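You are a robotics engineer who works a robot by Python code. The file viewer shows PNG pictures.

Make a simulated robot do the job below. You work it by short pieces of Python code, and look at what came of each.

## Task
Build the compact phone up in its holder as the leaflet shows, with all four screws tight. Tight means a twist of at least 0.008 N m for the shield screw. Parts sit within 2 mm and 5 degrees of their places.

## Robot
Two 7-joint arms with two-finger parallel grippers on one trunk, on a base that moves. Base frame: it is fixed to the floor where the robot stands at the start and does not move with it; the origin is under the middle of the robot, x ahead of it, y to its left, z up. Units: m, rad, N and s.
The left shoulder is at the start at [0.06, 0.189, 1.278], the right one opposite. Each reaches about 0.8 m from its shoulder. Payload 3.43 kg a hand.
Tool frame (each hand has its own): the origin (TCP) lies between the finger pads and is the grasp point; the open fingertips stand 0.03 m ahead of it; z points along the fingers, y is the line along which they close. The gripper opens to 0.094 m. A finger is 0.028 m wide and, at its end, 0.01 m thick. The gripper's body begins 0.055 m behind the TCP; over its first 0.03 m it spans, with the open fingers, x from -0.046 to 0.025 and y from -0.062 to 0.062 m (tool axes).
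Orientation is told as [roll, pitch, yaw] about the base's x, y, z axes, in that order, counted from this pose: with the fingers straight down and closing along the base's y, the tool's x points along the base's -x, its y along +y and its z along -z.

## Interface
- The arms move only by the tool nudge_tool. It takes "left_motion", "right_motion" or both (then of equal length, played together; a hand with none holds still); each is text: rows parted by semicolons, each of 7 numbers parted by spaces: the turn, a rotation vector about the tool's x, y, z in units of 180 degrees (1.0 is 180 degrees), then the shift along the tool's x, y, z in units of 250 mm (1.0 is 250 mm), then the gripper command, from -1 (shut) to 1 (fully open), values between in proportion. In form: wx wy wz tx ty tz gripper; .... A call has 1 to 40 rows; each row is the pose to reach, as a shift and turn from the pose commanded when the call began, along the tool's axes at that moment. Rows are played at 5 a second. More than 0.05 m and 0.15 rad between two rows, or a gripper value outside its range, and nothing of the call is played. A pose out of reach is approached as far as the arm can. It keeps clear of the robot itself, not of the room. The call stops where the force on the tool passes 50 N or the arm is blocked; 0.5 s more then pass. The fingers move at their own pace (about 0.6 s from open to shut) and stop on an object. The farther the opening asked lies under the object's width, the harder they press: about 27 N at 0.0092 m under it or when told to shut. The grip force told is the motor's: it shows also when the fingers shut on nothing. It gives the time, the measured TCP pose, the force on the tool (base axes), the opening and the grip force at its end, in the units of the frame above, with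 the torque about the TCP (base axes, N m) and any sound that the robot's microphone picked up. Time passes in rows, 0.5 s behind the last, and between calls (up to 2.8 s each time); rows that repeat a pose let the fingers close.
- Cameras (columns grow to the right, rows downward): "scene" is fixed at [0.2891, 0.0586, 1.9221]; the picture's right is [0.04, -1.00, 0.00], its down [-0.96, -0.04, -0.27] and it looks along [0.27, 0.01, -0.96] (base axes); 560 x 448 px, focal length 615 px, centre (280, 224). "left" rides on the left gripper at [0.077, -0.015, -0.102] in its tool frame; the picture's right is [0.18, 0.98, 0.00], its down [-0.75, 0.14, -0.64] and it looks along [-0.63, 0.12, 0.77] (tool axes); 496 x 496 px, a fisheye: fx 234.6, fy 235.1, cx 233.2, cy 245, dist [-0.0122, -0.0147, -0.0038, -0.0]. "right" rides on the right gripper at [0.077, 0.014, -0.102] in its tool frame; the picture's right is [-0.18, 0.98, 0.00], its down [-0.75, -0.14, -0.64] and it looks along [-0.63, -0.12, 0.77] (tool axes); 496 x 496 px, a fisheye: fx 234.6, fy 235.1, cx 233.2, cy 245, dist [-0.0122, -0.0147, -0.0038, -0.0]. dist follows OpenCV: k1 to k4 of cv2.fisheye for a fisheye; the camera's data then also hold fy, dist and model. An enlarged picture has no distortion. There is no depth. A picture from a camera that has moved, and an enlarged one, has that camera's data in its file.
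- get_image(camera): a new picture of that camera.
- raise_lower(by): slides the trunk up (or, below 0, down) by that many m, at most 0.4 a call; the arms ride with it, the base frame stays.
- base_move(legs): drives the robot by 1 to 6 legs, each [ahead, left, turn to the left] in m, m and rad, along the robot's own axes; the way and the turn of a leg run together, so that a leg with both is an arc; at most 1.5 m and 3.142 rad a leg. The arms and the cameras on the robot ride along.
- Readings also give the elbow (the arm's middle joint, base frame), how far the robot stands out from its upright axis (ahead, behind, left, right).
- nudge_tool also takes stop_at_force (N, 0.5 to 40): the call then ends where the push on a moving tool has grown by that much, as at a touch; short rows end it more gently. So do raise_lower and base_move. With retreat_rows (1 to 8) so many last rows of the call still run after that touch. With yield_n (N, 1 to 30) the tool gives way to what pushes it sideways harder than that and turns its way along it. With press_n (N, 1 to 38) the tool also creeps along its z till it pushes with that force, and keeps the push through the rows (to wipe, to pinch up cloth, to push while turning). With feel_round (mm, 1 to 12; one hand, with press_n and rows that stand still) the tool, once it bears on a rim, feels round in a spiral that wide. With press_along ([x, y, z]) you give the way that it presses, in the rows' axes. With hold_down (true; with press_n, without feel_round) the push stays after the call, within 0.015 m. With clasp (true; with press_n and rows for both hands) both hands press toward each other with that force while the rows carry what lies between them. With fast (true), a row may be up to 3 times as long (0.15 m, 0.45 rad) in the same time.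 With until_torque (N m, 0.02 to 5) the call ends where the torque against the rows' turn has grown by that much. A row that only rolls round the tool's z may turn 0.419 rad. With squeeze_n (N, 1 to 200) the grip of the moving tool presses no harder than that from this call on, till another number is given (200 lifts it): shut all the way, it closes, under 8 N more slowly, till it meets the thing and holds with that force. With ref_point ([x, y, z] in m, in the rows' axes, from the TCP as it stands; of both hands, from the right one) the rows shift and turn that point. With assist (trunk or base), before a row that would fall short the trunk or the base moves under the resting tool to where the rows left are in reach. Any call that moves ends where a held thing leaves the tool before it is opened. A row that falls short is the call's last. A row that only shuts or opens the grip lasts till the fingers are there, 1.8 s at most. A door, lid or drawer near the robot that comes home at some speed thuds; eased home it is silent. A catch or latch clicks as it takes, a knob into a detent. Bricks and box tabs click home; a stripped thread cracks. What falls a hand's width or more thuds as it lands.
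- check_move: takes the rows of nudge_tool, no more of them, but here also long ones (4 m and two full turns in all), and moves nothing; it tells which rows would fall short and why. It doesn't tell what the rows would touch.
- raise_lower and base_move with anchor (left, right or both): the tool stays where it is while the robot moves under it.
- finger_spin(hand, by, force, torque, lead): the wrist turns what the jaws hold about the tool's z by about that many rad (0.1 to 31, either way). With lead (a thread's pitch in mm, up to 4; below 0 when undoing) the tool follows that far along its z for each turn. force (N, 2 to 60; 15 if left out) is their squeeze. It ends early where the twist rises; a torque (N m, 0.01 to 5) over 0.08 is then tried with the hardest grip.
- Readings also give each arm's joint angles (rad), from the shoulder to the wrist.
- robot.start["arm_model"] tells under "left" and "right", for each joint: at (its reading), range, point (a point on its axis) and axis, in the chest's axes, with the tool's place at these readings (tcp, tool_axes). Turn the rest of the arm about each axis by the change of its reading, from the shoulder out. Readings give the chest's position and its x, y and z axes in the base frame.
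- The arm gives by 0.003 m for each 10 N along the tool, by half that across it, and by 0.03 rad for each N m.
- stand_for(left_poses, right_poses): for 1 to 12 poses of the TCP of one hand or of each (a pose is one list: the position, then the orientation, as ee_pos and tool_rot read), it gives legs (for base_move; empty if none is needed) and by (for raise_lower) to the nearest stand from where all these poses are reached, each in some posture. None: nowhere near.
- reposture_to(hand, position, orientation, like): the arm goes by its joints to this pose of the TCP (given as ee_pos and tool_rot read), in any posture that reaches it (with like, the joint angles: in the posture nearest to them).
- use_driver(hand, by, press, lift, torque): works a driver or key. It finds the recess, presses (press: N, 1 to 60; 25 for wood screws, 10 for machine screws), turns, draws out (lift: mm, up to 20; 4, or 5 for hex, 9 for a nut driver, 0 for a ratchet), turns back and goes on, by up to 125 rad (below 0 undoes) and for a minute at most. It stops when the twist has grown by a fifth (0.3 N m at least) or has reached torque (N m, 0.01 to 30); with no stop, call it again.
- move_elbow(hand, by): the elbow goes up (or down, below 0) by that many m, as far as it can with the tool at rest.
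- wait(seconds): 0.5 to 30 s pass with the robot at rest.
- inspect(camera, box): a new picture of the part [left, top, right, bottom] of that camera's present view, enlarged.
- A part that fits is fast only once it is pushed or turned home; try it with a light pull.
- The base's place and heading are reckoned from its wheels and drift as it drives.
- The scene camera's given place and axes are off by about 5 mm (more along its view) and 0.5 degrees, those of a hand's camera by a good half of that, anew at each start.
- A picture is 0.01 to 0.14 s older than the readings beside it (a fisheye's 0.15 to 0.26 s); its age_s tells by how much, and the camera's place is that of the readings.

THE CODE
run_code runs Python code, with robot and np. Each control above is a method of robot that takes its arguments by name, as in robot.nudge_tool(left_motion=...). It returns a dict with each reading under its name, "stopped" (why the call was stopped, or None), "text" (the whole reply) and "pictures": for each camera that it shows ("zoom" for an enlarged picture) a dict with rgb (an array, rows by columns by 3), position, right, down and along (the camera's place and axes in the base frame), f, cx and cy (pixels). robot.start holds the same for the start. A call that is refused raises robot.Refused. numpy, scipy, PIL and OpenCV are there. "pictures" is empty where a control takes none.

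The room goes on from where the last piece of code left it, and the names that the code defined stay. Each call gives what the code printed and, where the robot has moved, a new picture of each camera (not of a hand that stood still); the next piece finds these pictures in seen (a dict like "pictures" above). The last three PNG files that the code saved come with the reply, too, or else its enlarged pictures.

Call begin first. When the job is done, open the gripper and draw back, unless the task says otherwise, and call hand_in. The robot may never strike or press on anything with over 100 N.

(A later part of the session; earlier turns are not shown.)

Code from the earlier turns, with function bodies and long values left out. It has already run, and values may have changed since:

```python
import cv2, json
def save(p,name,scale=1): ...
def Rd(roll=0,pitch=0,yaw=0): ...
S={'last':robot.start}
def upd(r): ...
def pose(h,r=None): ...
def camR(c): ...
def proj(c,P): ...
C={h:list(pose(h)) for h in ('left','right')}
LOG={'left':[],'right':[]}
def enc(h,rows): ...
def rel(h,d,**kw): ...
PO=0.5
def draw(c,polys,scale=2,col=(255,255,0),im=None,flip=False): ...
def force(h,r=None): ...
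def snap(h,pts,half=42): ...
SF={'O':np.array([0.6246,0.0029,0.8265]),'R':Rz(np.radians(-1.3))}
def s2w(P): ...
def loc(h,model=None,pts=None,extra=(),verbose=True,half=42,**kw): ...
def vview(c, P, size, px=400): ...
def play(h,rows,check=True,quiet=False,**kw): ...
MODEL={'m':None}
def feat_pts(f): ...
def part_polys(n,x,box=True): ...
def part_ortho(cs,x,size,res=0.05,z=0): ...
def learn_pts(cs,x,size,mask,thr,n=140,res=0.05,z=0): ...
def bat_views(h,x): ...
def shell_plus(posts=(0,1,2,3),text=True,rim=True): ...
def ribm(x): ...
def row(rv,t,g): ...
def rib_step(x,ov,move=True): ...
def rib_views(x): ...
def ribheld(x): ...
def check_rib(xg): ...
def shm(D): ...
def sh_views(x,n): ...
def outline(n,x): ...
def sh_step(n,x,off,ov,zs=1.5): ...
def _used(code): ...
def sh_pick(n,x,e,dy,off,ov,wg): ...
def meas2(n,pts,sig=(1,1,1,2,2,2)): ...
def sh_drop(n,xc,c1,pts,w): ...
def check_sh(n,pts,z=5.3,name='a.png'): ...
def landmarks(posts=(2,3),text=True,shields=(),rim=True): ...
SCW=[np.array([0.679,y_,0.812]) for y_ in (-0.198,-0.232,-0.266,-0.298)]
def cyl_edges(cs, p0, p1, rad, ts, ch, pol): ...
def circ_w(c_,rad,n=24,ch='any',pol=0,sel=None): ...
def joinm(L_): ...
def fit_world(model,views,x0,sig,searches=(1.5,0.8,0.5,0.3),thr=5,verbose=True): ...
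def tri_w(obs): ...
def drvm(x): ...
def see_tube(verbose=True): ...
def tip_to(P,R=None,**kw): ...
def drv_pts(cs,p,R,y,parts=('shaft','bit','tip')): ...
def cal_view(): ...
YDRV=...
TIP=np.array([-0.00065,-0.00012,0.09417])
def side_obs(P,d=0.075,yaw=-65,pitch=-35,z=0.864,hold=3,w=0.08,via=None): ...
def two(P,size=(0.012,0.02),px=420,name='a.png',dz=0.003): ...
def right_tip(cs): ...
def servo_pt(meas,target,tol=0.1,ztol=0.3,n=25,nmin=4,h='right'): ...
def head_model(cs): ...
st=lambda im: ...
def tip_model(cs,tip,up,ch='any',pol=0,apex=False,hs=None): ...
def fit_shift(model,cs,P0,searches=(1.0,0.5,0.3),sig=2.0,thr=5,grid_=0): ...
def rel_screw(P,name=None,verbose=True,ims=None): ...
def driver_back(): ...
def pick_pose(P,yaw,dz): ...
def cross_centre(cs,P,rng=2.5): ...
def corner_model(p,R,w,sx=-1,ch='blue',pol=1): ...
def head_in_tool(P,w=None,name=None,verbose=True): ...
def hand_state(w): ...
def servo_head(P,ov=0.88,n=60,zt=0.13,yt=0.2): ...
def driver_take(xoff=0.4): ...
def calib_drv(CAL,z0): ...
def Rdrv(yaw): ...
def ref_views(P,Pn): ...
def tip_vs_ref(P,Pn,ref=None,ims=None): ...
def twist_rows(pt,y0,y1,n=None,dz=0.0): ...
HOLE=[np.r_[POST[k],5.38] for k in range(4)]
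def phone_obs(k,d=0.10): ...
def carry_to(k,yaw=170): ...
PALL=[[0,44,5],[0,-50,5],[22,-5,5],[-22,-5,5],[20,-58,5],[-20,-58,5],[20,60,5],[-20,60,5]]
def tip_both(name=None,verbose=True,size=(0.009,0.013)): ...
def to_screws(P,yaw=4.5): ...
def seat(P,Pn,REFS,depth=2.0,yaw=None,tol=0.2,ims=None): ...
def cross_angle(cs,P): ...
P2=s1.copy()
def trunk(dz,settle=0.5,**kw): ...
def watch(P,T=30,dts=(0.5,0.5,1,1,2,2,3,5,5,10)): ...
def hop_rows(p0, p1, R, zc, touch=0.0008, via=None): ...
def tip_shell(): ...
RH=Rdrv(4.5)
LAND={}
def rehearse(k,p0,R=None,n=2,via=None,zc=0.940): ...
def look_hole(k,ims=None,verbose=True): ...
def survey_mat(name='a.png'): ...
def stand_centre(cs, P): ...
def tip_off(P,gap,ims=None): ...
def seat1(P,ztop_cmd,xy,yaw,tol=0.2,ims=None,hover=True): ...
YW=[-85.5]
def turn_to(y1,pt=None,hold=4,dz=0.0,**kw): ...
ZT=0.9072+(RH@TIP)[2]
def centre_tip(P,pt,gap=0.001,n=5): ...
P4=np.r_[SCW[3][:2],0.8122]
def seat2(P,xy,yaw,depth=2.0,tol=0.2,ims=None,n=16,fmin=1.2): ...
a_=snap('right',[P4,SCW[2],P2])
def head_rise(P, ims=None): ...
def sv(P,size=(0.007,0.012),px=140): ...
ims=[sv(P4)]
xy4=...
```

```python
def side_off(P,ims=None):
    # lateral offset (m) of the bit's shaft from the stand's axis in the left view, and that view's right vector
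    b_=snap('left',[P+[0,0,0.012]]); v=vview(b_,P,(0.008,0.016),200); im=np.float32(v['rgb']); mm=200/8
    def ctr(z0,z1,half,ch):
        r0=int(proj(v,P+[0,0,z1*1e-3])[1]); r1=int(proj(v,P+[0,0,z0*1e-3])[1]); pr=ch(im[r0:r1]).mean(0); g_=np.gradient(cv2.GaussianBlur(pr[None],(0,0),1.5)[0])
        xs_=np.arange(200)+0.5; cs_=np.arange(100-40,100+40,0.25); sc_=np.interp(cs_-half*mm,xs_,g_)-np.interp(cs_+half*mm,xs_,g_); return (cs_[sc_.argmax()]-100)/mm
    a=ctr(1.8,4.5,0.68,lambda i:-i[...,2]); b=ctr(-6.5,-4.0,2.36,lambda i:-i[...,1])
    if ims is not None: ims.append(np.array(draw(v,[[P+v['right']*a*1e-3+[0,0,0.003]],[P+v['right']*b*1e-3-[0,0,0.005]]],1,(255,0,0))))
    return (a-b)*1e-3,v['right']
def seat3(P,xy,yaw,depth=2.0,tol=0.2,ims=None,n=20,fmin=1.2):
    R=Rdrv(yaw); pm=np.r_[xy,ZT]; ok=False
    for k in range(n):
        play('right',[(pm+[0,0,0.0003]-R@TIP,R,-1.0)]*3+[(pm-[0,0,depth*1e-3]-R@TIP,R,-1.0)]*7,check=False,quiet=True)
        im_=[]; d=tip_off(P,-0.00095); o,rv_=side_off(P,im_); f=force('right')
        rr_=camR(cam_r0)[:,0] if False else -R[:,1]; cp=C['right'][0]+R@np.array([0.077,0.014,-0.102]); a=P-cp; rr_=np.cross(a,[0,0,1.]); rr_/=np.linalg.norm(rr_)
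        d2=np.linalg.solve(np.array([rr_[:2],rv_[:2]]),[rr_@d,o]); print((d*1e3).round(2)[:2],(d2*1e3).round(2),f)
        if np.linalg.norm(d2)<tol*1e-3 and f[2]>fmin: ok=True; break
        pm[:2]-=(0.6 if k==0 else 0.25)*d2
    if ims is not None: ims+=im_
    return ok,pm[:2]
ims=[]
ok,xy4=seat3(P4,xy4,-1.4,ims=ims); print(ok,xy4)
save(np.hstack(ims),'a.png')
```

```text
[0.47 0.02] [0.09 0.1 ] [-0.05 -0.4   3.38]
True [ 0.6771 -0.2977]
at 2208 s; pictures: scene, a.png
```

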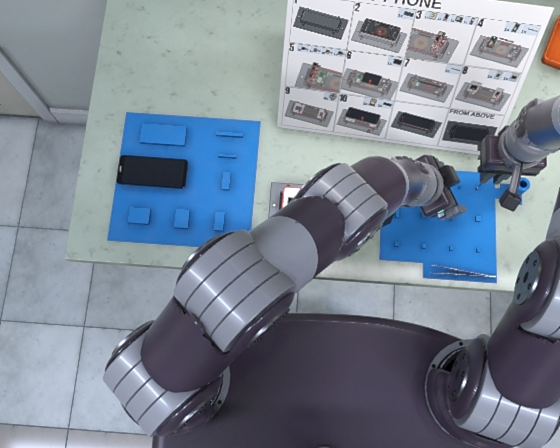

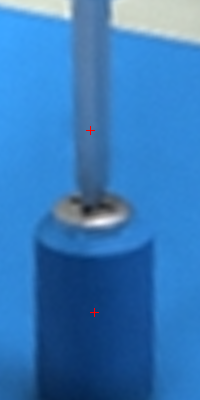

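```python
def tiprows(pts,R=None):
    R=C['right'][1] if R is None else R
    return [(np.array(p,float)-R@TIP,R,-1.0) for p in pts]
def tipc(): return C['right'][0]+C['right'][1]@TIP
ZM=0.80635
t0=tipc(); PM4=np.array([t0[0]-0.015,t0[1],0.8071])
pts=[t0+np.array(d)*1e-3 for d in ([0,0,2.5],[0,0,6],[0,0,8],[-4,0,8],[-11,0,8],[-15,0,4],[-15,0,0],[-15,0,-2.5])]+[np.r_[PM4[:2],ZM+0.0005],np.r_[PM4[:2],ZM-0.0007]]
play('right',tiprows(pts+[pts[-1]]*4),check=False)
save(np.hstack([sv(P4,px=220),sv(PM4,px=220)]),'a.png')
```

```text
right at [ 0.6602 -0.2975  0.9003] [ 0.  -1.7 -1.4] err [-0.3 -1.1  0.8] [ 0.2 -0.1 -0.1] F [0.07, 0.28, 1.4] w 0.0127 gf 26.6
at 2211 s; pictures: scene, right, a.png
```

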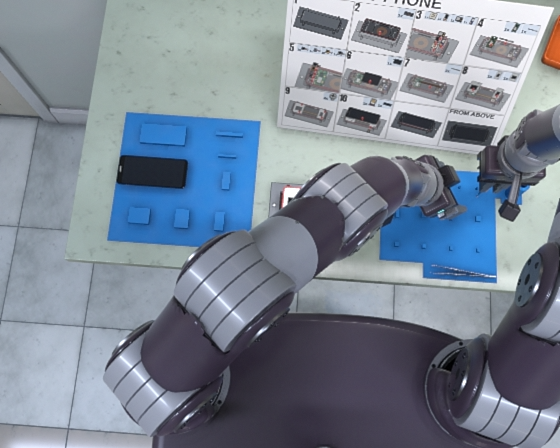

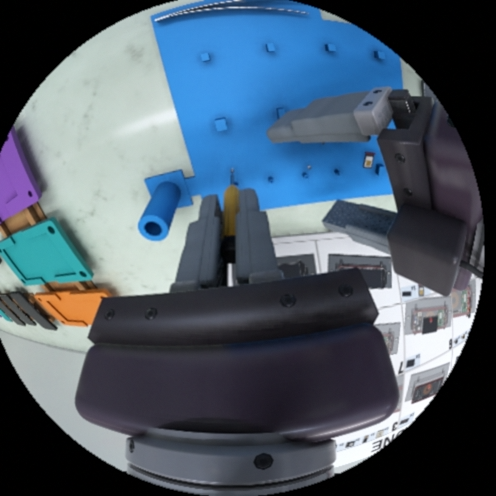

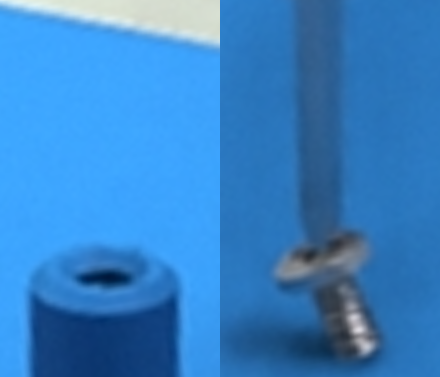

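```python
def both(P,size=(0.008,0.008),px=320,name='a.png'):
    a_=snap('right',[P]); b_=snap('left',[P+[0,0,0.012]]); vs=[vview(a_,P,size,px),vview(b_,P,size,px)]
    if name: save(np.hstack([v['rgb'] for v in vs]),name)
    return a_,b_,vs
a_,b_,vs=both(PM4-[0,0,0.001],px=480)
print([v['right'].round(2) for v in vs],[v['along'].round(2) for v in vs],force('right'))
```

```text
[array([-0.21, -0.98,  0.  ]), array([-0.93, -0.36,  0.  ])] [array([ 0.4 , -0.08, -0.91]), array([ 0.32, -0.83, -0.45])] [0.07 0.28 1.4 ]
at 2211 s; pictures: a.png
```

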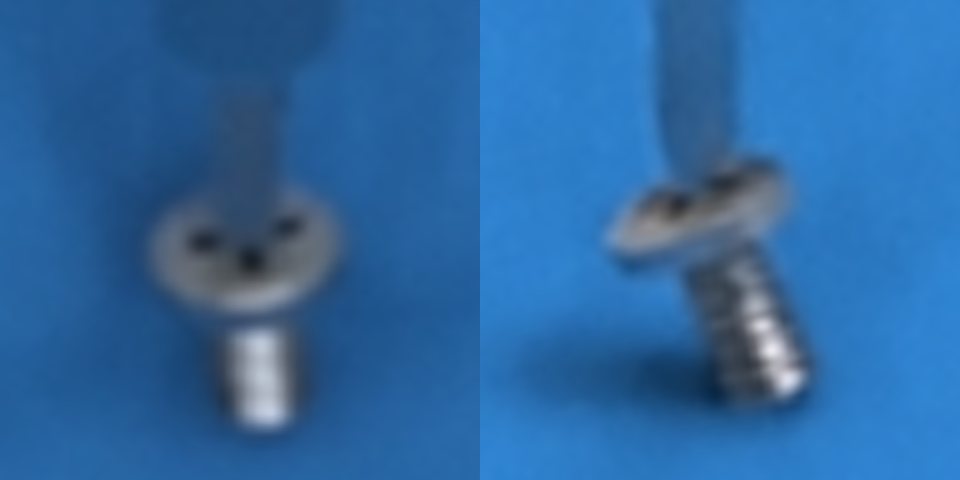

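```python
def lean_of(P,name='a.png',ims=None):
    a_,b_,vs=both(P-[0,0,0.001],px=320,name=None); o=[]; out=[]
    for v in vs:
        im=np.float32(v['rgb']); m_=(cv2.GaussianBlur(im[...,0]/(im[...,2]+5),(0,0),1.5)>0.5).astype(np.uint8)
        m_=cv2.morphologyEx(m_,cv2.MORPH_CLOSE,np.ones((9,9),np.uint8)); rows_=np.where(m_.sum(1)>25)[0]; yb=rows_.max()
        ext=lambda y0,y1:(lambda c:(c.min()+c.max()+1)/2)(np.where(m_[y0:y1].any(0))[0])
        xf=ext(yb-22,yb-6); xh=ext(rows_.min(),yb-50); o.append((xf-xh)/40)
        im=v['rgb'].copy(); cv2.line(im,(int(xf),yb-20),(int(xf),yb+20),(255,0,0)); cv2.line(im,(int(xh),rows_.min()-20),(int(xh),rows_.min()+20),(255,0,0)); out.append(im)
    d=np.linalg.solve(np.array([v['right'][:2] for v in vs]),o)*1e-3
    if ims is not None: ims.append(np.vstack(out))
    elif name: save(np.hstack(out),name)
    return d
ims=[]
d=lean_of(PM4,ims=ims); print(d*1e3)
t=tipc()+np.r_[-0.0011,0,0]
play('right',tiprows([(tipc()+t)/2,t]+[t]*5),check=False)
d=lean_of(PM4,ims=ims); print(d*1e3)
save(np.hstack(ims),'a.png')
```

```text
[-1.1661 -0.0336]
right at [ 0.6591 -0.2975  0.9003] [ 0.  -1.7 -1.4] err [ 0.3 -0.5 -0.5] [ 0.2  0.1 -0.1] F [-0.03, -0.12, 3.79] w 0.0127 gf 27.1
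[-0.0131 -0.0356]
at 2213 s; pictures: scene, a.png
```

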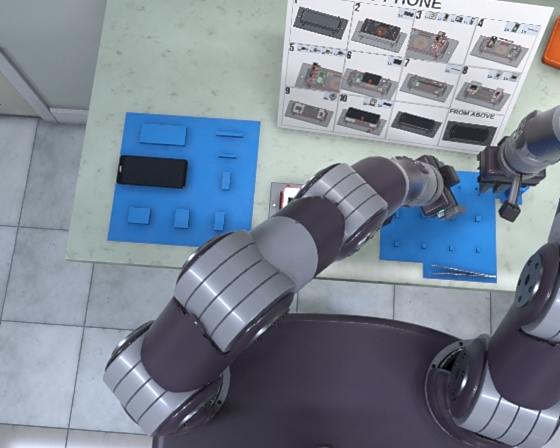

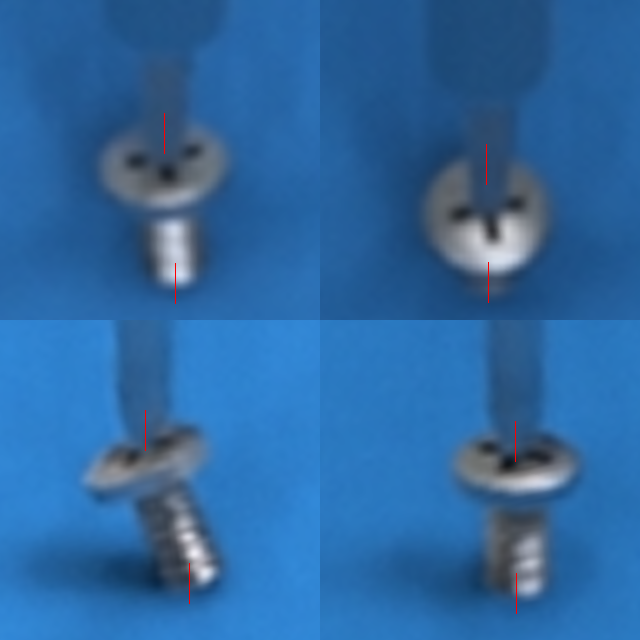

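```python
ims=[]; tb=tipc()
for k in range(3):
    t_0=S['last']['time']
    play('right',tiprows([tb+[0,0,0.0015]]+[tb+[0,0,0.0028]]*4),check=False,quiet=True)
    d=lean_of(PM4+[0,0,0.0015],ims=ims); print('air',(d*1e3).round(2),force('right'),S['last']['time']-t_0)
    play('right',tiprows([tb+[0,0,0.0018],tb+[0,0,0.001]]+[tb+[0,0,0.0003]]*5),check=False,quiet=True)
    d=lean_of(PM4,ims=ims); print('down',(d*1e3).round(2),force('right'),S['last']['time']-t_0)
    if np.linalg.norm(d)>0.0005: break
save(cv2.resize(np.hstack(ims),None,fx=0.6,fy=0.6,interpolation=cv2.INTER_AREA),'a.png')
```

```text
air [ 0.18 -0.05] [ 0.18  0.21 -0.3 ] 1.099999999999909
down [ 0.21 -0.08] [ 0.23  0.16 -0.16] 2.599999999999909
air [ 0.16 -0.06] [ 0.27  0.02 -0.13] 1.099999999999909
down [-0.03 -0.03] [-0.11 -0.22  0.41] 2.599999999999909
air [-0.01 -0.09] [-0.52  0.05 -0.36] 1.099999999999909
down [-0.11 -0.07] [-0.05  0.08  0.77] 2.599999999999909
at 2221 s; pictures: scene, a.png
```

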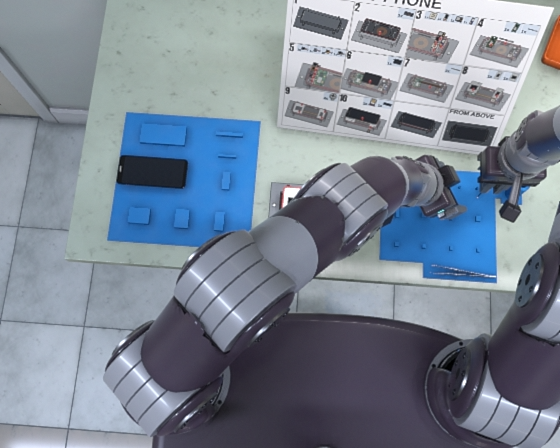

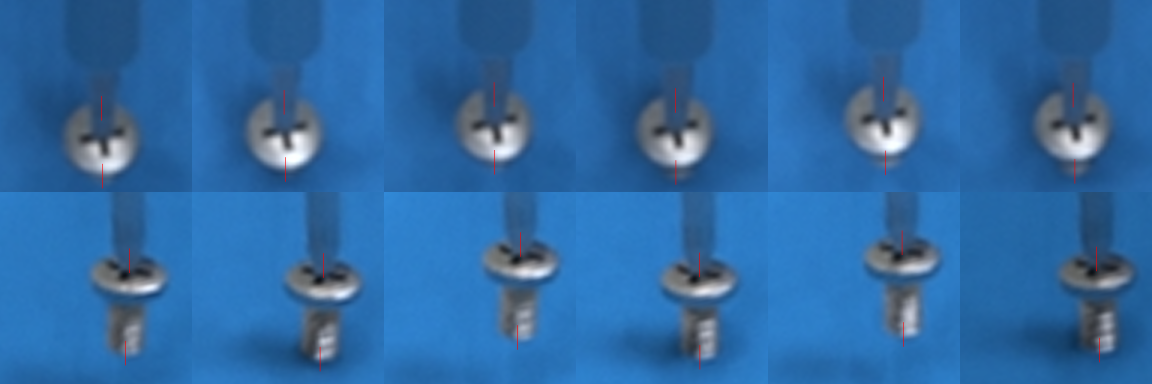

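```python
play('right',tiprows([tb]*5),check=False)
phone_obs(2); print(S['last']['chest position'],force('right'))
a_=snap('right',[PM4]); ims=[vview(a_,PM4,(0.008,0.008),280)['rgb']]
def hop_pts(t0,t1,zc,vmax=0.027,tail=(0.006,0.003,0.0018,0.001,0.0)):
    L=np.linalg.norm((t1-t0)[:2]); n=int(np.clip(np.ceil(L/vmax),2,11)); o=[t0+[0,0,0.004],t0+[0,0,min(0.013,zc-t0[2])]]
    for i in range(1,n+1):
        s_=0.5-0.5*np.cos(np.pi*i/n); q=t0+(t1-t0)*s_; q[2]=min(zc,t0[2]+0.013+0.012*i); o.append(q)
    return o+[t1+[0,0,z_] for z_ in tail]
MID=np.array([0.645,-0.137,tb[2]])
rows=tiprows(hop_pts(tipc(),MID,0.822)+[MID]*3); print(len(rows))
print(robot.check_move(right_motion=';'.join(enc('right',rows)))['text'][:200])
a2=snap('right',[[0.645,-0.137,0.8035]],half=60); ims.append(vview(a2,[0.645,-0.137,0.8035],(0.04,0.04),280)['rgb'])
save(np.hstack(ims),'a.png')
```

```text
right at [ 0.6591 -0.2975  0.9003] [ 0.  -1.7 -1.4] err [-0.5 -0.8  0.4] [ 0.2  0.2 -0.1] F [0.16, -0.19, 1.03] w 0.0127 gf 27.0
[0.2432, -0.001, 1.218] [0.04 0.07 0.52]
16
every row is in reach
at 2227 s; pictures: scene, left, a.png
```

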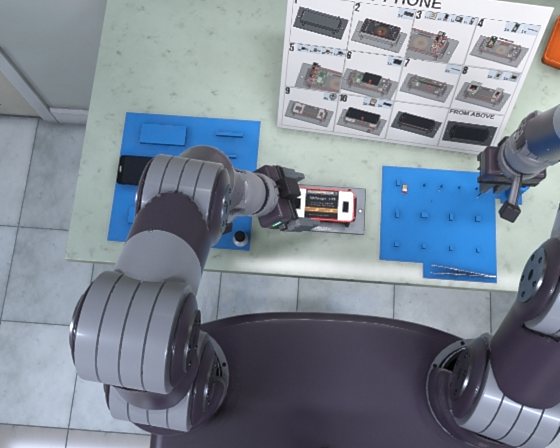

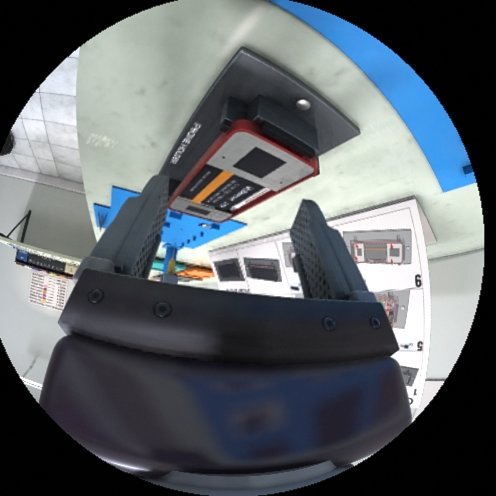

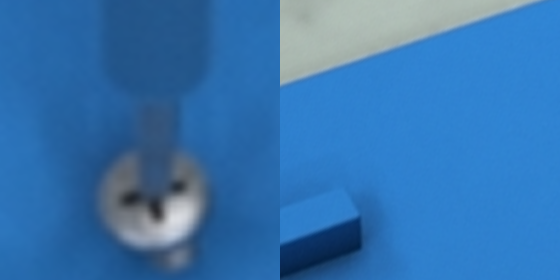

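```python
def lean1(P,ims=None):
    a_=snap('right',[P]); v=vview(a_,P-[0,0,0.001],(0.008,0.008),320)
    im=np.float32(v['rgb']); m_=(cv2.GaussianBlur(im[...,0]/(im[...,2]+5),(0,0),1.5)>0.5).astype(np.uint8)
    m_=cv2.morphologyEx(m_,cv2.MORPH_CLOSE,np.ones((9,9),np.uint8)); w_=m_.sum(1); rows_=np.where(w_>15)[0]; yb=rows_.max()
    wide=np.where(w_>0.9*w_.max())[0]; yh=wide.mean(); c=np.where(m_[wide].any(0))[0]; xh=(c.min()+c.max()+1)/2
    c=np.where(m_[yb-10:yb-2].any(0))[0]; xf=(c.min()+c.max()+1)/2
    s=-v['along'][2]; nom=(3.0*np.sqrt(1-s*s)+0.75*s); fw=v['along'][:2]/np.linalg.norm(v['along'][:2])
    d=v['right'][:2]*(xf-xh)/40-fw*((yb-yh)/40-nom)/s
    if ims is not None:
        im=v['rgb'].copy(); cv2.line(im,(int(xf),yb),(int(xh),int(yh)),(255,0,0)); ims.append(im)
    return d*1e-3
ims=[]
d=lean1(PM4,ims); print(d*1e3)
t=tipc()+np.r_[d*0.9,-0.0005]
play('right',tiprows([(tipc()+t)/2,t]+[t]*5),check=False)
d=lean1(PM4,ims); print(d*1e3)
save(np.hstack(ims),'a.png')
```

```text
[-0.0058 -0.6116]
right at [ 0.659  -0.2981  0.8998] [ 0.  -1.7 -1.4] err [-0.4  0.1  0.9] [ 0.2  0.1 -0.1] F [-0.16, 0.3, 2.8] w 0.0127 gf 27.8
[ 0.0047 -0.4347]
at 2229 s; pictures: scene, a.png
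```

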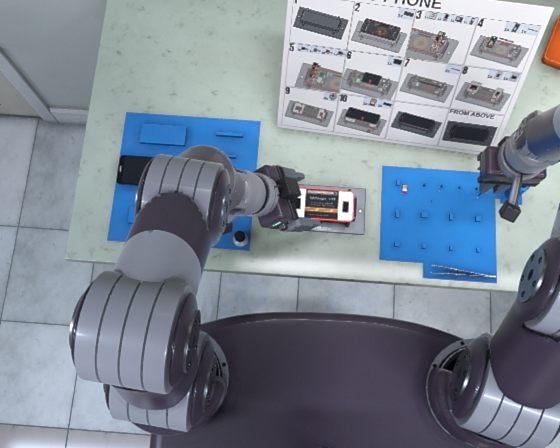

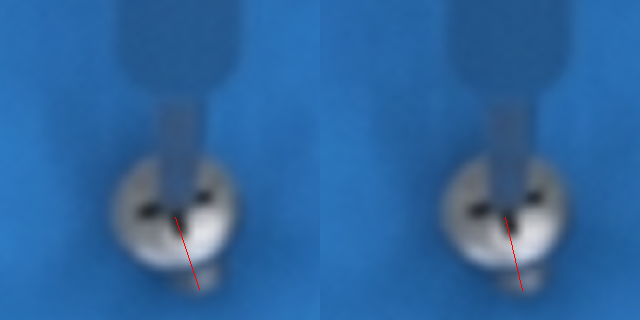

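```python
def straighten(P,tol=0.17,n=8,fw=(1.8,4.5),ims=None,meas=None):
    meas=meas or lean1; got=[]
    for k in range(n):
        im_=[]; d=meas(P,im_); f=force('right'); print('  lean',(d*1e3).round(2),f)
        ok=np.linalg.norm(d)<tol*1e-3 and fw[0]<f[2]<fw[1]
        if ok or k==n-1 or np.linalg.norm(d)>0.002: break
        got.append(tipc()+np.r_[d,np.clip((f[2]-np.mean(fw))/2.6,-0.6,0.8)*1e-3]); t=np.mean(got[-3:],0)
        play('right',tiprows([t]*6),check=False,quiet=True)
    if ims is not None: ims+=im_
    return ok
ims=[]
ok=straighten(PM4,ims=ims)
if ok:
    t0=tipc(); MID=np.array([0.645,-0.137,ZM-0.0007])
    play('right',tiprows(hop_pts(t0,MID,0.822)+[MID]*3),check=False)
    PMID=np.r_[MID[:2],0.8071]
    print(lean1(PMID,ims)*1e3)
save(np.hstack(ims),'a.png')
```

```text
lean [-0.01 -0.43] [-0.16  0.3   2.8 ]
  lean [-0.04 -0.23] [-0.06  0.04  2.76]
  lean [-0.03 -0.22] [-0.09  0.    2.48]
  lean [-0.  -0.2] [-0.25 -0.16  2.78]
  lean [0.12 0.08] [-0.24 -0.06  2.73]
right at [ 0.6431 -0.1368  0.9003] [ 0.  -1.7 -1.4] err [-0.6  0.   0.4] [ 0.2  0.2 -0.1] F [-0.22, -0.25, 2.74] w 0.0127 gf 26.8
[ 0.1151 -0.0382]
at 2238 s; pictures: scene, right, a.png
```

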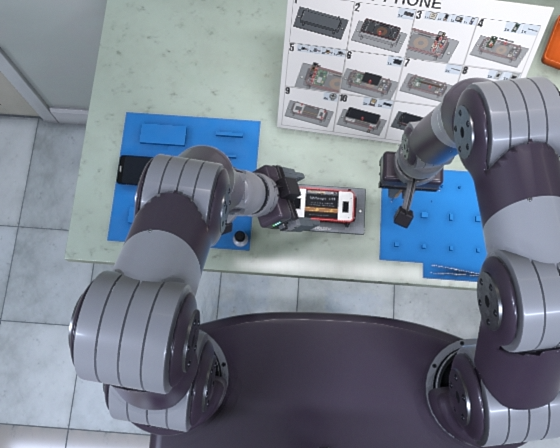

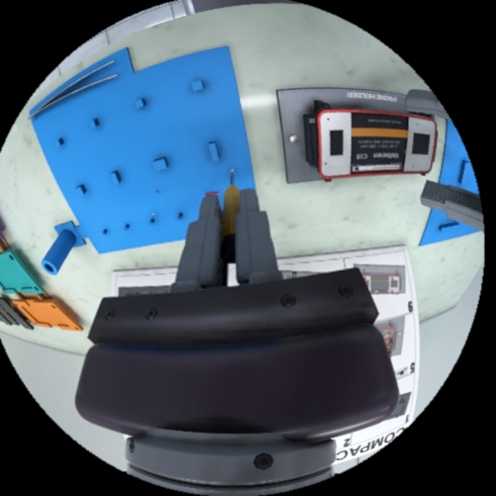

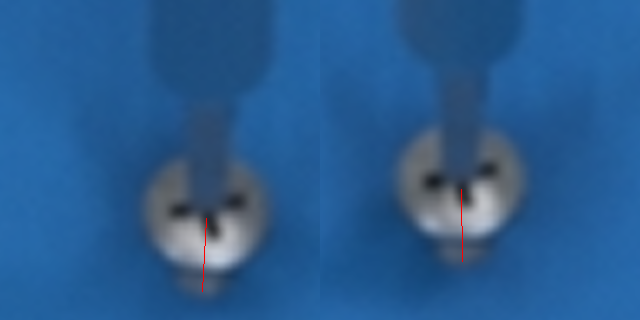

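```python
T2=LAND[2]+RH@TIP-np.array([0.00005,0.0003,0]); print(T2,s2w(HOLE[2]))
t1=T2-[0,0,0.0004]
pts=hop_pts(tipc(),t1,0.8445); print(np.array(pts))
play('right',tiprows(pts+[t1]*4),check=False)
ims=[]; e=look_hole(2,ims); save(np.hstack(ims),'a.png')
```

```text
[ 0.6396 -0.0581  0.8347] [ 0.6381 -0.0567  0.8318]
[[ 0.645  -0.137   0.8096]
 [ 0.645  -0.137   0.8186]
 [ 0.6436 -0.1173  0.8306]
 [ 0.6409 -0.0778  0.8427]
 [ 0.6396 -0.0581  0.8445]
 [ 0.6396 -0.0581  0.8403]
 [ 0.6396 -0.0581  0.8373]
 [ 0.6396 -0.0581  0.8361]
 [ 0.6396 -0.0581  0.8353]
 [ 0.6396 -0.0581  0.8343]]
right at [ 0.6377 -0.0579  0.929 ] [ 0.  -1.7 -1.4] err [-0.3  0.9 -1.5] [ 0.2  0.1 -0.1] F [0.09, -0.41, -0.25] w 0.0127 gf 26.9
tip-hole [ 0.49 -0.09  2.35] right only [ 0.57 -0.09  2.27] F [ 0.09 -0.41 -0.25]
at 2241 s; pictures: scene, right, a.png
```

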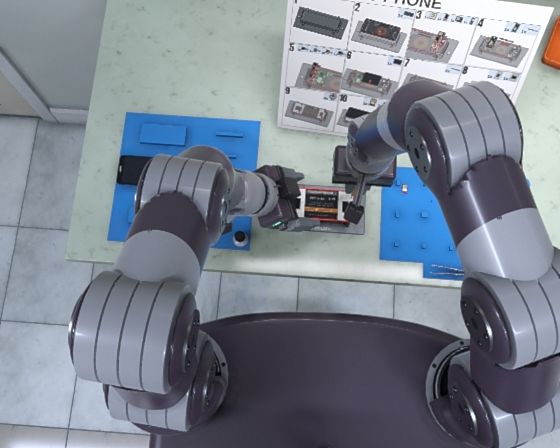

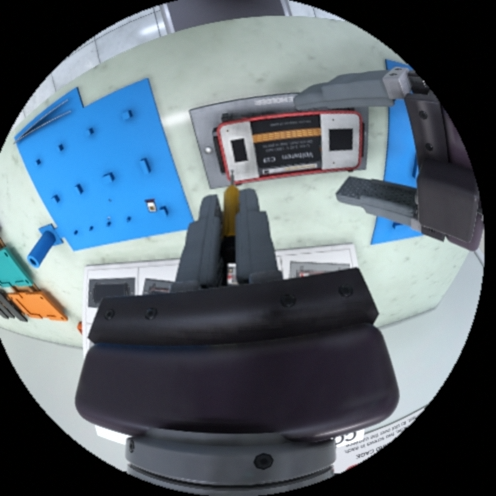

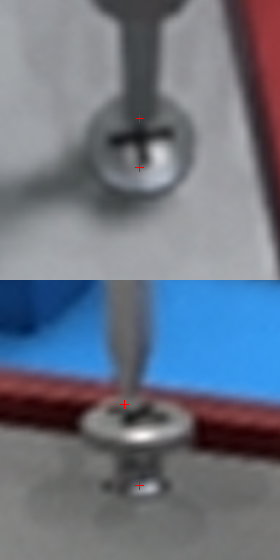

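```python
side_obs(s2w(HOLE[2]),d=0.112,yaw=-70,pitch=-36,z=0.876)
def hole_views(k,px=280,size=0.008):
    H=s2w(HOLE[k]); c1=loc('right',MODEL['m'],pts=PALL,extra=[H],verbose=False); c2=loc('left',MODEL['m'],pts=PALL,extra=[H+[0,0,0.012]],verbose=False); return H,c1,c2
got=[]; ims=[]
for k in range(4):
    e=look_hole(2); got.append(tipc()-SF['R']@(e-[0,0,2.6])*1e-3); t=np.mean(got,0)
    play('right',tiprows([t+[0,0,0.001]]*2+[t]*5),check=False,quiet=True)
e=look_hole(2,ims); got.append(tipc()-SF['R']@(e-[0,0,2.6])*1e-3); TH=np.mean(got,0)-[0,0,0.0026]; print('tip cmd for hole top',TH)
for z in (1.2,0.5,0.0):
    play('right',tiprows([TH+[0,0,z*1e-3]]*6),check=False,quiet=True); e=look_hole(2,ims)
    if force('right')[2]>1.5: break
save(np.hstack(ims),'a.png')
```

```text
tip-hole [0.39 0.1  2.49] right only [0.47 0.08 2.29] F [-0.04 -0.17 -0.24]
tip-hole [-0.74 -0.6   2.85] right only [-0.6  -0.62  2.54] F [ 0.24 -0.24 -0.3 ]
tip-hole [0.03 0.21 2.21] right only [0.14 0.19 1.93] F [ 0.4   0.14 -0.25]
tip-hole [ 0.1  -0.29  2.63] right only [ 0.19 -0.31  2.38] F [-0.07  0.02 -0.11]
tip-hole [ 0.11 -0.04  2.78] right only [ 0.22 -0.07  2.47] F [0.04 0.06 0.12]
tip cmd for hole top [ 0.6395 -0.0579  0.8318]
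tip-hole [0.19 0.02 1.31] right only [ 0.31 -0.01  1.04] F [ 0.13 -0.34  1.29]
tip-hole [0.2  0.03 1.14] right only [0.31 0.01 0.87] F [ 0.6  -0.4   2.01]
at 2250 s; pictures: scene, left, a.png
```

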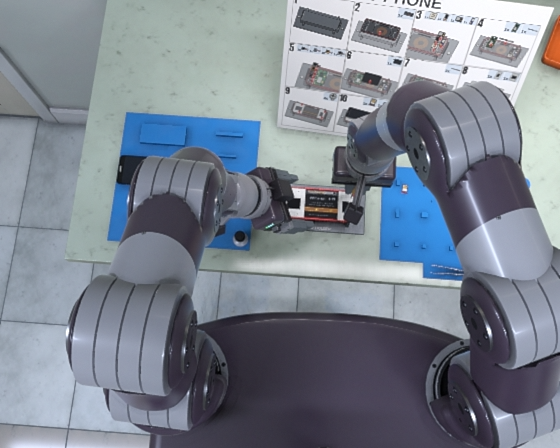

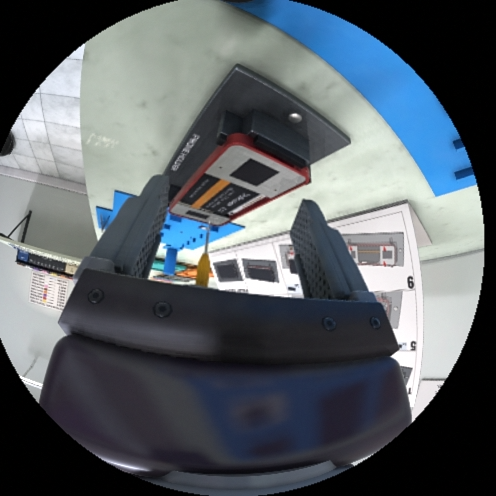

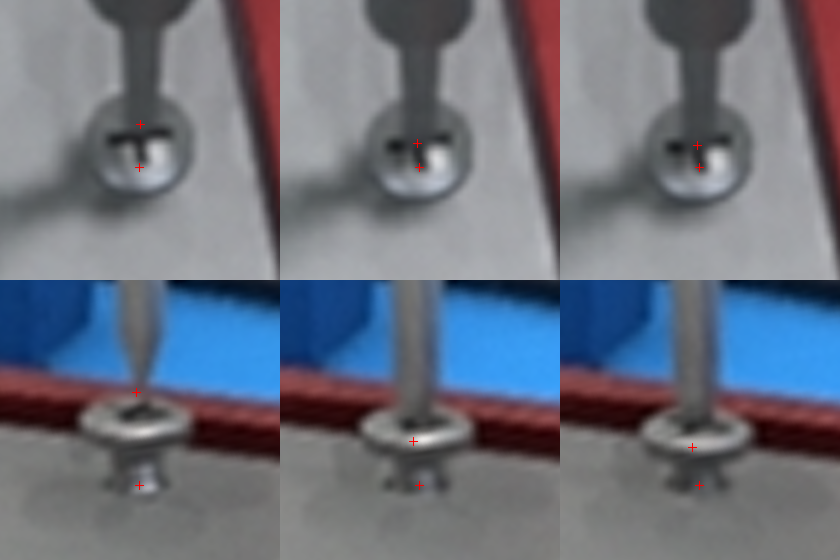

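```python
print({k:v for k,v in S['last'].items() if k.startswith('right') })
pt=tipc()
def tq(n=1):
    o=[]
    for _ in range(n):
        r=robot.get_image(camera='scene') if False else robot.wait(seconds=0.5); upd(r); o.append(r['right_torque'])
    return np.array(o)
rows=twist_rows(pt,YW[0],-121.4,dz=-0.0001); print(robot.check_move(right_motion=';'.join(enc('right',rows)))['text'][:300])
ims=[]
for y_ in (-41.4,-81.4,-121.4):
    r=turn_to(y_,hold=4,dz=-0.00004); print(y_,force('right'),r.get('right_torque'),np.round(r['right_joints'],2) if 'right_joints' in r else '')
    b_=loc('left',MODEL['m'],pts=PALL,extra=[s2w(HOLE[2])+[0,0,0.012]],verbose=False); ims.append(vview(b_[-1:],s2w(HOLE[2])+[0,0,0.002],(0.008,0.008),280)['rgb'])
save(np.hstack(ims),'a.png')
```

```text
{'right_ee_pos': [0.6372, -0.0575, 0.9275], 'right_tool_rot': [0.001, -0.029, -0.026], 'right_force': [0.6, -0.4, 2.3], 'right_mean force': [0.6, -0.4, 2.01], 'right_wrist_torque': [-0.08, -0.07, 0.01], 'right_gripper_width': 0.0127, 'right_gripper_force': 27.2, 'right_joint angles': [-0.382, 0.525, 0.681, 1.634, -0.044, 0.272, 0.449], 'right_elbow': [0.5261, -0.096, 1.3802], "right joints allow a turn about the tool's z of": [2.443, -3.491]}
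every row is in reach
-41.4 [ 0.52 -0.53  1.97] None 
-81.4 [ 0.54 -0.5   3.09] None 
-121.4 [-0.1  -0.74  2.7 ] None
at 2256 s; pictures: scene, right, a.png
```

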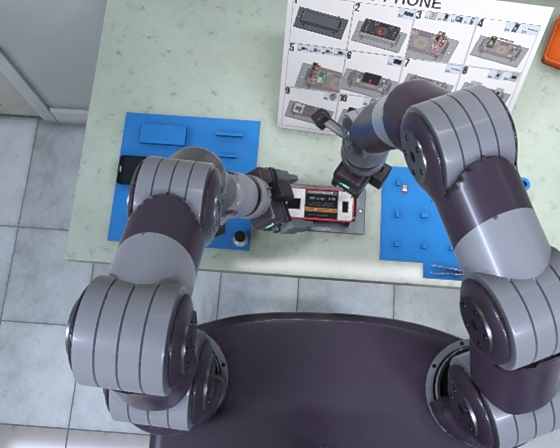

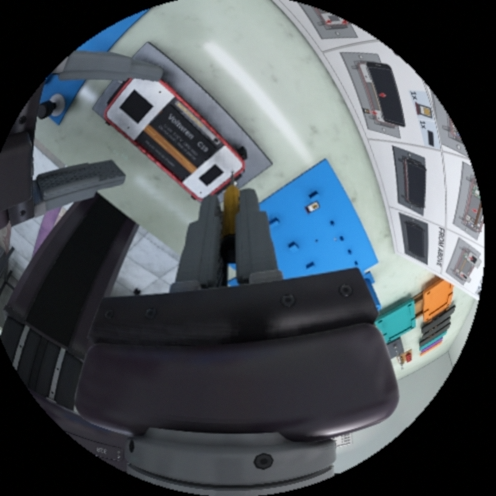

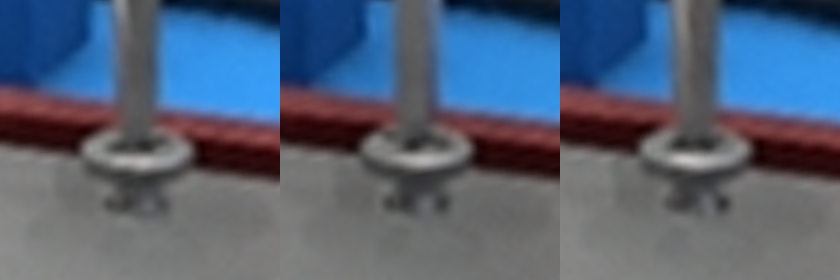

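```python
def head_h(k,ims=None,px=240):
    H=s2w(HOLE[k]); b_=loc('left',MODEL['m'],pts=PALL,extra=[H+[0,0,0.012]],verbose=False); v=vview(b_[-1:],H+[0,0,0.002],(0.008,0.008),px)
    if ims is not None: ims.append(np.array(draw(v,[[H]],1,(255,0,0))))
    return v
ims=[]; head_h(2,ims)
pt=tipc(); print(pt-TH)
play('right',tiprows([pt+[0,0,0.0019]]*6),check=False); head_h(2,ims)
save(np.hstack(ims),'a.png')
```

```text
[0.     0.     0.0004]
right at [ 0.6406 -0.0563  0.9288] [   0.    -1.7 -121.4] err [-1.7  0.8 -0.1] [-0.1 -0.1 -0. ] F [-0.16, -0.22, -0.21] w 0.0127 gf 26.9
at 2258 s; pictures: scene, a.png
```

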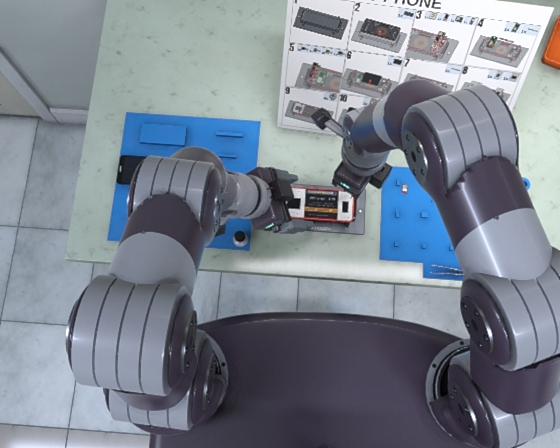

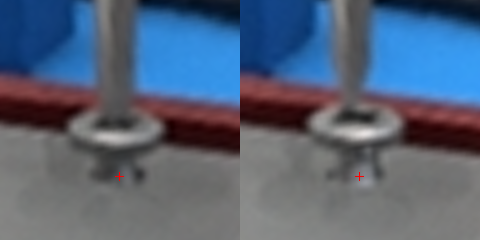

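```python
def stroke(TH,zp,y0=148.6,y1=-121.4,dz=None,seg=3,verbose=True,zl=2.3):
    # zp: commanded tip height over the hole top (mm) while pressing
    up=TH+[0,0,(zp+zl)*1e-3]; dz=-0.35*(y0-y1)/360 if dz is None else dz
    if tipc()[2]<up[2]-0.0004: play('right',tiprows([up]*3),check=False,quiet=True)
    turn_to(y0,pt=up,hold=1)
    p_=TH+[0,0,zp*1e-3]; play('right',tiprows([p_+[0,0,0.0012]]+[p_]*4),check=False,quiet=True); fs=[force('right')]
    for i in range(seg):
        r=turn_to(y0+(y1-y0)*(i+1)/seg,dz=dz*1e-3/seg,hold=2,check=False); fs.append(np.r_[force('right'),r['right_wrist_torque'][2]])
    if verbose: print('zp %.2f'%zp,*[f.round(2) for f in fs])
    return zp+dz
ims=[]; zp=0.38
for j in range(2):
    zp=stroke(TH,zp); head_h(2,ims)
save(np.hstack(ims),'a.png')
```

```text
Traceback (most recent call last):
  File "code222", line 14, in <module>
    zp=stroke(TH,zp); head_h(2,ims)
  File "code222", line 6, in stroke
    turn_to(y0,pt=up,hold=1)
    ~~~~~~~^^^^^^^^^^^^^^^^^
  File "code195", line 5, in turn_to
    r=play('right',rows+[rows[-1]]*hold,**{'quiet':True,**kw}); YW[0]=y1; return r
  File "code41", line 7, in play
    if 'every row is in reach' not in t: raise RuntimeError(t)
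                                         ^^^^^^^^^^^^^^^^^^^^^
RuntimeError: right hand would fall short: row 23, 24, 25, 26, 27, 28, 29, 30, 31, 32, 33, 34, 35 (row 23: joint 7 at its end (1 is at the shoulder); short by 0.001 m and 2.496 rad; another posture of the arm reaches the last pose; with assist the robot looks for a place from which the rows are in reach)
at 2259 s; pictures: scene
```

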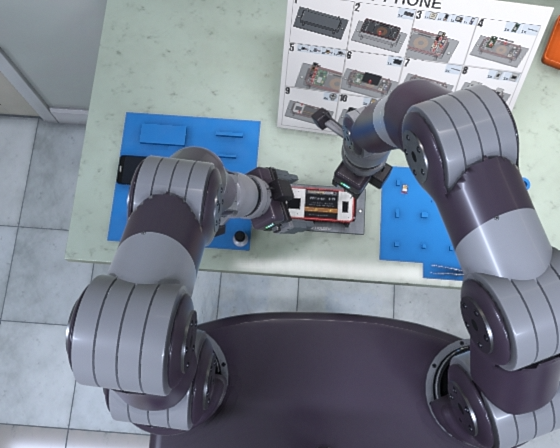

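```python
def turn_big(y1,pt,hold=1):
    n=int(np.ceil(abs(y1-YW[0])/150)); y0=YW[0]
    for i in range(1,n+1): turn_to(y0+(y1-y0)*i/n,pt=pt,hold=hold if i==n else 0)
def stroke(TH,zp,y0=148.6,y1=-121.4,dz=None,seg=3,verbose=True,zl=2.3):
    # zp: commanded tip height over the hole top (mm) while pressing
    up=TH+[0,0,(zp+zl)*1e-3]; dz=-0.35*(y0-y1)/360 if dz is None else dz
    if tipc()[2]<up[2]-0.0004: play('right',tiprows([up]*3),check=False,quiet=True)
    turn_big(y0,up)
    p_=TH+[0,0,zp*1e-3]; play('right',tiprows([p_+[0,0,0.0012]]+[p_]*4),check=False,quiet=True); fs=[force('right')]
    for i in range(seg):
        r=turn_to(y0+(y1-y0)*(i+1)/seg,dz=dz*1e-3/seg,hold=2,check=False); fs.append(np.r_[force('right'),r['right_wrist_torque'][2]])
    if verbose: print('zp %.2f'%zp,*[f.round(2) for f in fs])
    return zp+dz
ims=[]; zp=0.38
for j in range(2):
    zp=stroke(TH,zp); head_h(2,ims)
save(np.hstack(ims),'a.png')
```

```text
zp 0.38 [-0.25 -0.25  3.27] [-1.13  1.    4.32 -0.03] [ 0.92 -0.22  4.93 -0.01] [-0.59 -0.13  2.9  -0.02]
zp 0.12 [-0.13  1.5   2.01] [-0.15 -0.11  2.71 -0.01] [ 0.76 -0.4   3.17  0.02] [-0.89  0.69  3.    0.  ]
at 2294 s; pictures: scene, a.png
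```

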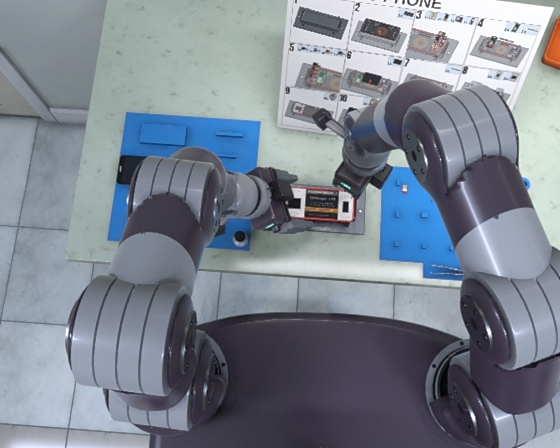

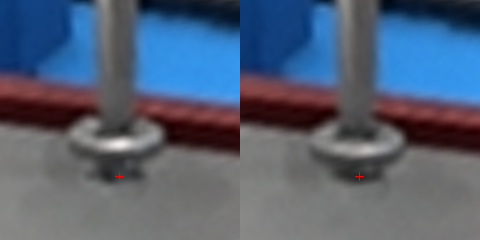

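```python
ims=[]
for j in range(2):
    zp=stroke(TH,zp); v=head_h(2,ims)
print(v['along'])
import time as _t
t_=_t.time(); t0_=S['last']['time']; o=[]
for _ in range(20):
    r=robot.get_image(camera='scene'); o.append(r.get('right_wrist_torque'))
print(o, r.get('time'), t0_, _t.time()-t_)
t_=_t.time(); r=robot.wait(seconds=3); print(r['text'], _t.time()-t_)
save(np.hstack(ims),'a.png')
```

```text
zp -0.15 [ 0.08 -1.01  5.01] [ 0.34 -0.07  2.5  -0.02] [0.6  0.45 2.47 0.01] [ 0.12 -0.03  3.39 -0.02]
zp -0.41 [-0.73  1.2   2.06] [-0.27  0.31  2.78  0.  ] [0.21 0.11 2.99 0.01] [0.35 0.91 2.57 0.01]
[ 0.326  -0.8893 -0.3208]
[None, None, None, None, None, None, None, None, None, None, None, None, None, None, None, None, None, None, None, None] None 2330.8 6.532489538192749
time: 2333.8
left_ee_pos: [0.6125, 0.0534, 0.8773]
left_tool_rot: [0.002, -0.629, -1.226]
left_force: [-0.4, -0.1, -1.0]
left_mean force: [0.17, -0.06, 0.01]
left_wrist_torque: [0.01, 0.02, 0.03]
left_gripper_width: 0.08
left_gripper_force: 0.1
left_joint angles: [-0.084, 0.197, 1.649, 1.068, 1.679, 0.565, -2.756]
left_elbow: [0.4755, 0.1738, 1.3001]
right_ee_pos: [0.6401, -0.0565, 0.9259]
right_tool_rot: [-0.003, -0.028, -2.119]
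right_force: [0.7, 1.6, 2.7]
right_mean force: [0.25, 0.86, 2.37]
right_wrist_torque: [0.09, 0.0, 0.01]
right_gripper_width: 0.0127
right_gripper_force: 27.2
right_joint angles: [-0.382, 0.525, 0.723, 1.543, -0.044, 0.372, 2.541]
right_elbow: [0.5255, -0.0994, 1.3718]
trunk travel left (down, up): [-0.791, 0.199]
robot x, y, heading: [0.2393, 0.0001, -0.003]
stands out: [0.478, 0.246, 0.26, 0.274]
chest position: [0.2435, 0.0012, 1.2187]
chest axes: [[1.0, -0.001, -0.0014], [0.001, 1.0, -0.0005], [0.0014, 0.0005, 1.0]] 10.326154470443726
at 2334 s; pictures: scene, a.png
```

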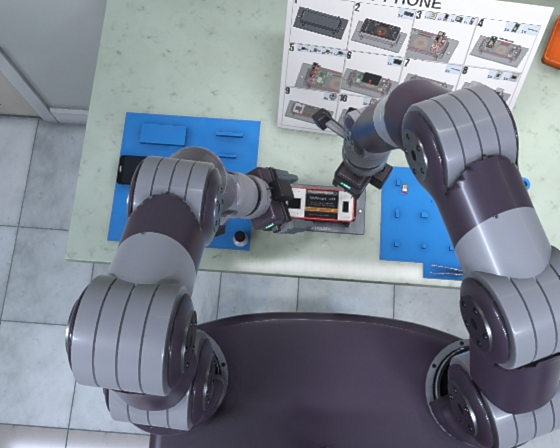

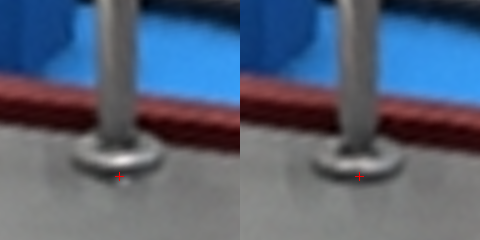

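```python
up=TH+[0,0,0.003]; play('right',tiprows([up]*3),check=False,quiet=True)
turn_big(-1.4,up)
tip_to(TH+[0,0,0.005],Rd(0,0,-1.4),hold=4)
ims=[]; e=look_hole(2,ims)
r=robot.use_driver(hand='right',by=12.0,press=8,lift=4,torque=0.012); upd(r)
print(r['text'])
C['right']=list(pose('right',r)); LOG['right']=[]
i2=[]; head_h(2,i2,px=280); ims.append(np.vstack([i2[0],i2[0]*0]))
save(np.hstack(ims),'a.png')
```

```text
right at [ 0.6404 -0.0578  0.9315] [ 0.   0.  -1.4] err [-1.4  0.6 -1. ] [-0.1 -0.1  0. ] F [-0.09, -0.11, -0.38] w 0.0127 gf 26.8
tip-hole [0.39 0.04 5.32] right only [ 0.39 -0.01  5.04] F [-0.09 -0.11 -0.38]
time: 2396.6
left_ee_pos: [0.6129, 0.0533, 0.8772]
left_tool_rot: [0.002, -0.629, -1.226]
left_force: [0.2, 0.1, -0.1]
left_wrist_torque: [0.0, 0.01, 0.04]
left_gripper_width: 0.08
left_gripper_force: 0.0
left_joint angles: [-0.084, 0.195, 1.649, 1.07, 1.679, 0.565, -2.754]
left_elbow: [0.4755, 0.1738, 1.3001]
right_ee_pos: [0.6407, -0.0547, 0.9265]
right_tool_rot: [-0.007, -0.012, -0.831]
right_force: [0.2, 0.1, 0.0]
right_wrist_torque: [-0.02, 0.03, 0.04]
right_gripper_width: 0.0127
right_gripper_force: 27.2
right_joint angles: [-0.386, 0.559, 0.654, 1.604, -0.047, 0.326, 1.26]
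right_elbow: [0.5318, -0.0967, 1.3799]
trunk travel left (down, up): [-0.792, 0.198]
robot x, y, heading: [0.2393, 0.0001, -0.003]
stands out: [0.452, 0.246, 0.26, 0.274]
chest position: [0.2439, 0.0011, 1.2185]
chest axes: [[1.0, -0.001, -0.0018], [0.001, 1.0, -0.0003], [0.0018, 0.0003, 1.0]]
turned: 0.0
stopped: the twist has grown
at 2397 s; pictures: scene, right, a.png
```

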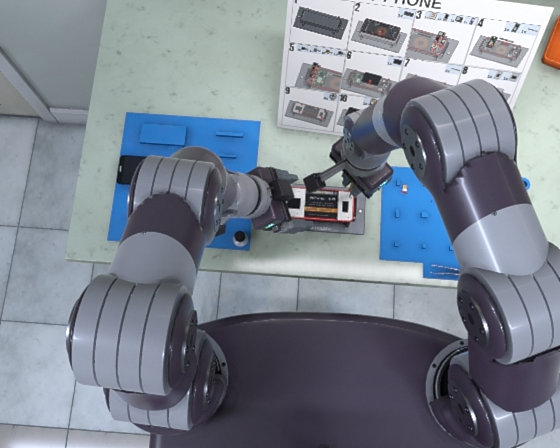

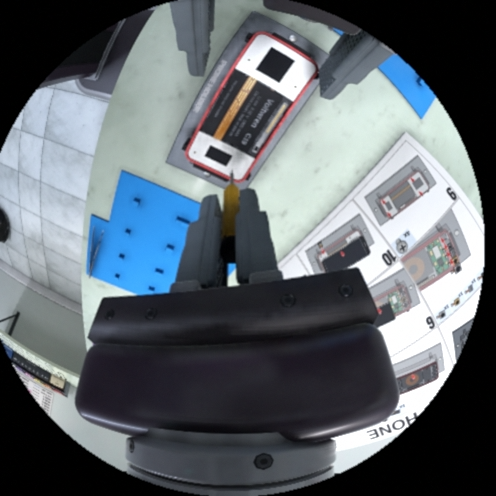

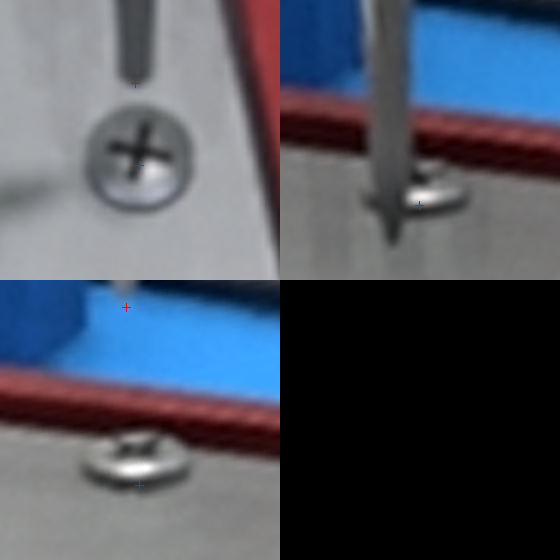

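```python
rel('right',[0,0,0.004],hold=1,quiet=True,check=False)
ims=[]
for y_ in (-1.4,60,-60):
    tip_to(TH+[0,0,0.004],Rdrv(y_),hold=4,quiet=True); YW[0]=y_
    Q,qt,im=tip_both(size=(0.009,0.009)); ims.append(np.vstack(im))
print(YDRV)
save(np.hstack(ims),'a.png')
```

```text
loc n 224 inl 219 med 0.023 e [ 0.15 -0.13  0.04] [-1.03  0.35  0.65]
loc n 196 inl 196 med 0.024 e [-0.07 -0.01 -0.15] [-0.71 -0.34 -0.39]
tip [ 16.13 -60.59   7.96] res 0.31 in tool [ 0.61 -0.06 94.69] lean [-0.28 -0.3 ] F [0.23 0.32 0.02]
loc n 203 inl 195 med 0.018 e [-0.09  0.01  0.05] [-0.11  0.46  1.16]
loc n 205 inl 205 med 0.025 e [-0.07 -0.03 -0.15] [-0.67 -0.31 -0.42]
tip [ 15.09 -61.04   9.66] res 0.53 in tool [ 1.54  0.3  94.22] lean [-0.17  0.08] F [-0.11  0.46 -0.1 ]
loc n 218 inl 211 med 0.028 e [ 0.01 -0.02  0.04] [-0.59  0.49  0.24]
loc n 202 inl 202 med 0.025 e [-0.07 -0.02 -0.15] [-0.65 -0.33 -0.44]
tip [ 15.87 -60.19   8.53] res 0.06 in tool [ 0.81 -0.2  95.03] lean [-0.2  -0.03] F [-0.16  0.4   0.02]
[ 0.93   -0.12   94.7    -0.0301  0.0001  1.5751  0.631   0.033 ]
at 2408 s; pictures: scene, right, a.png
```

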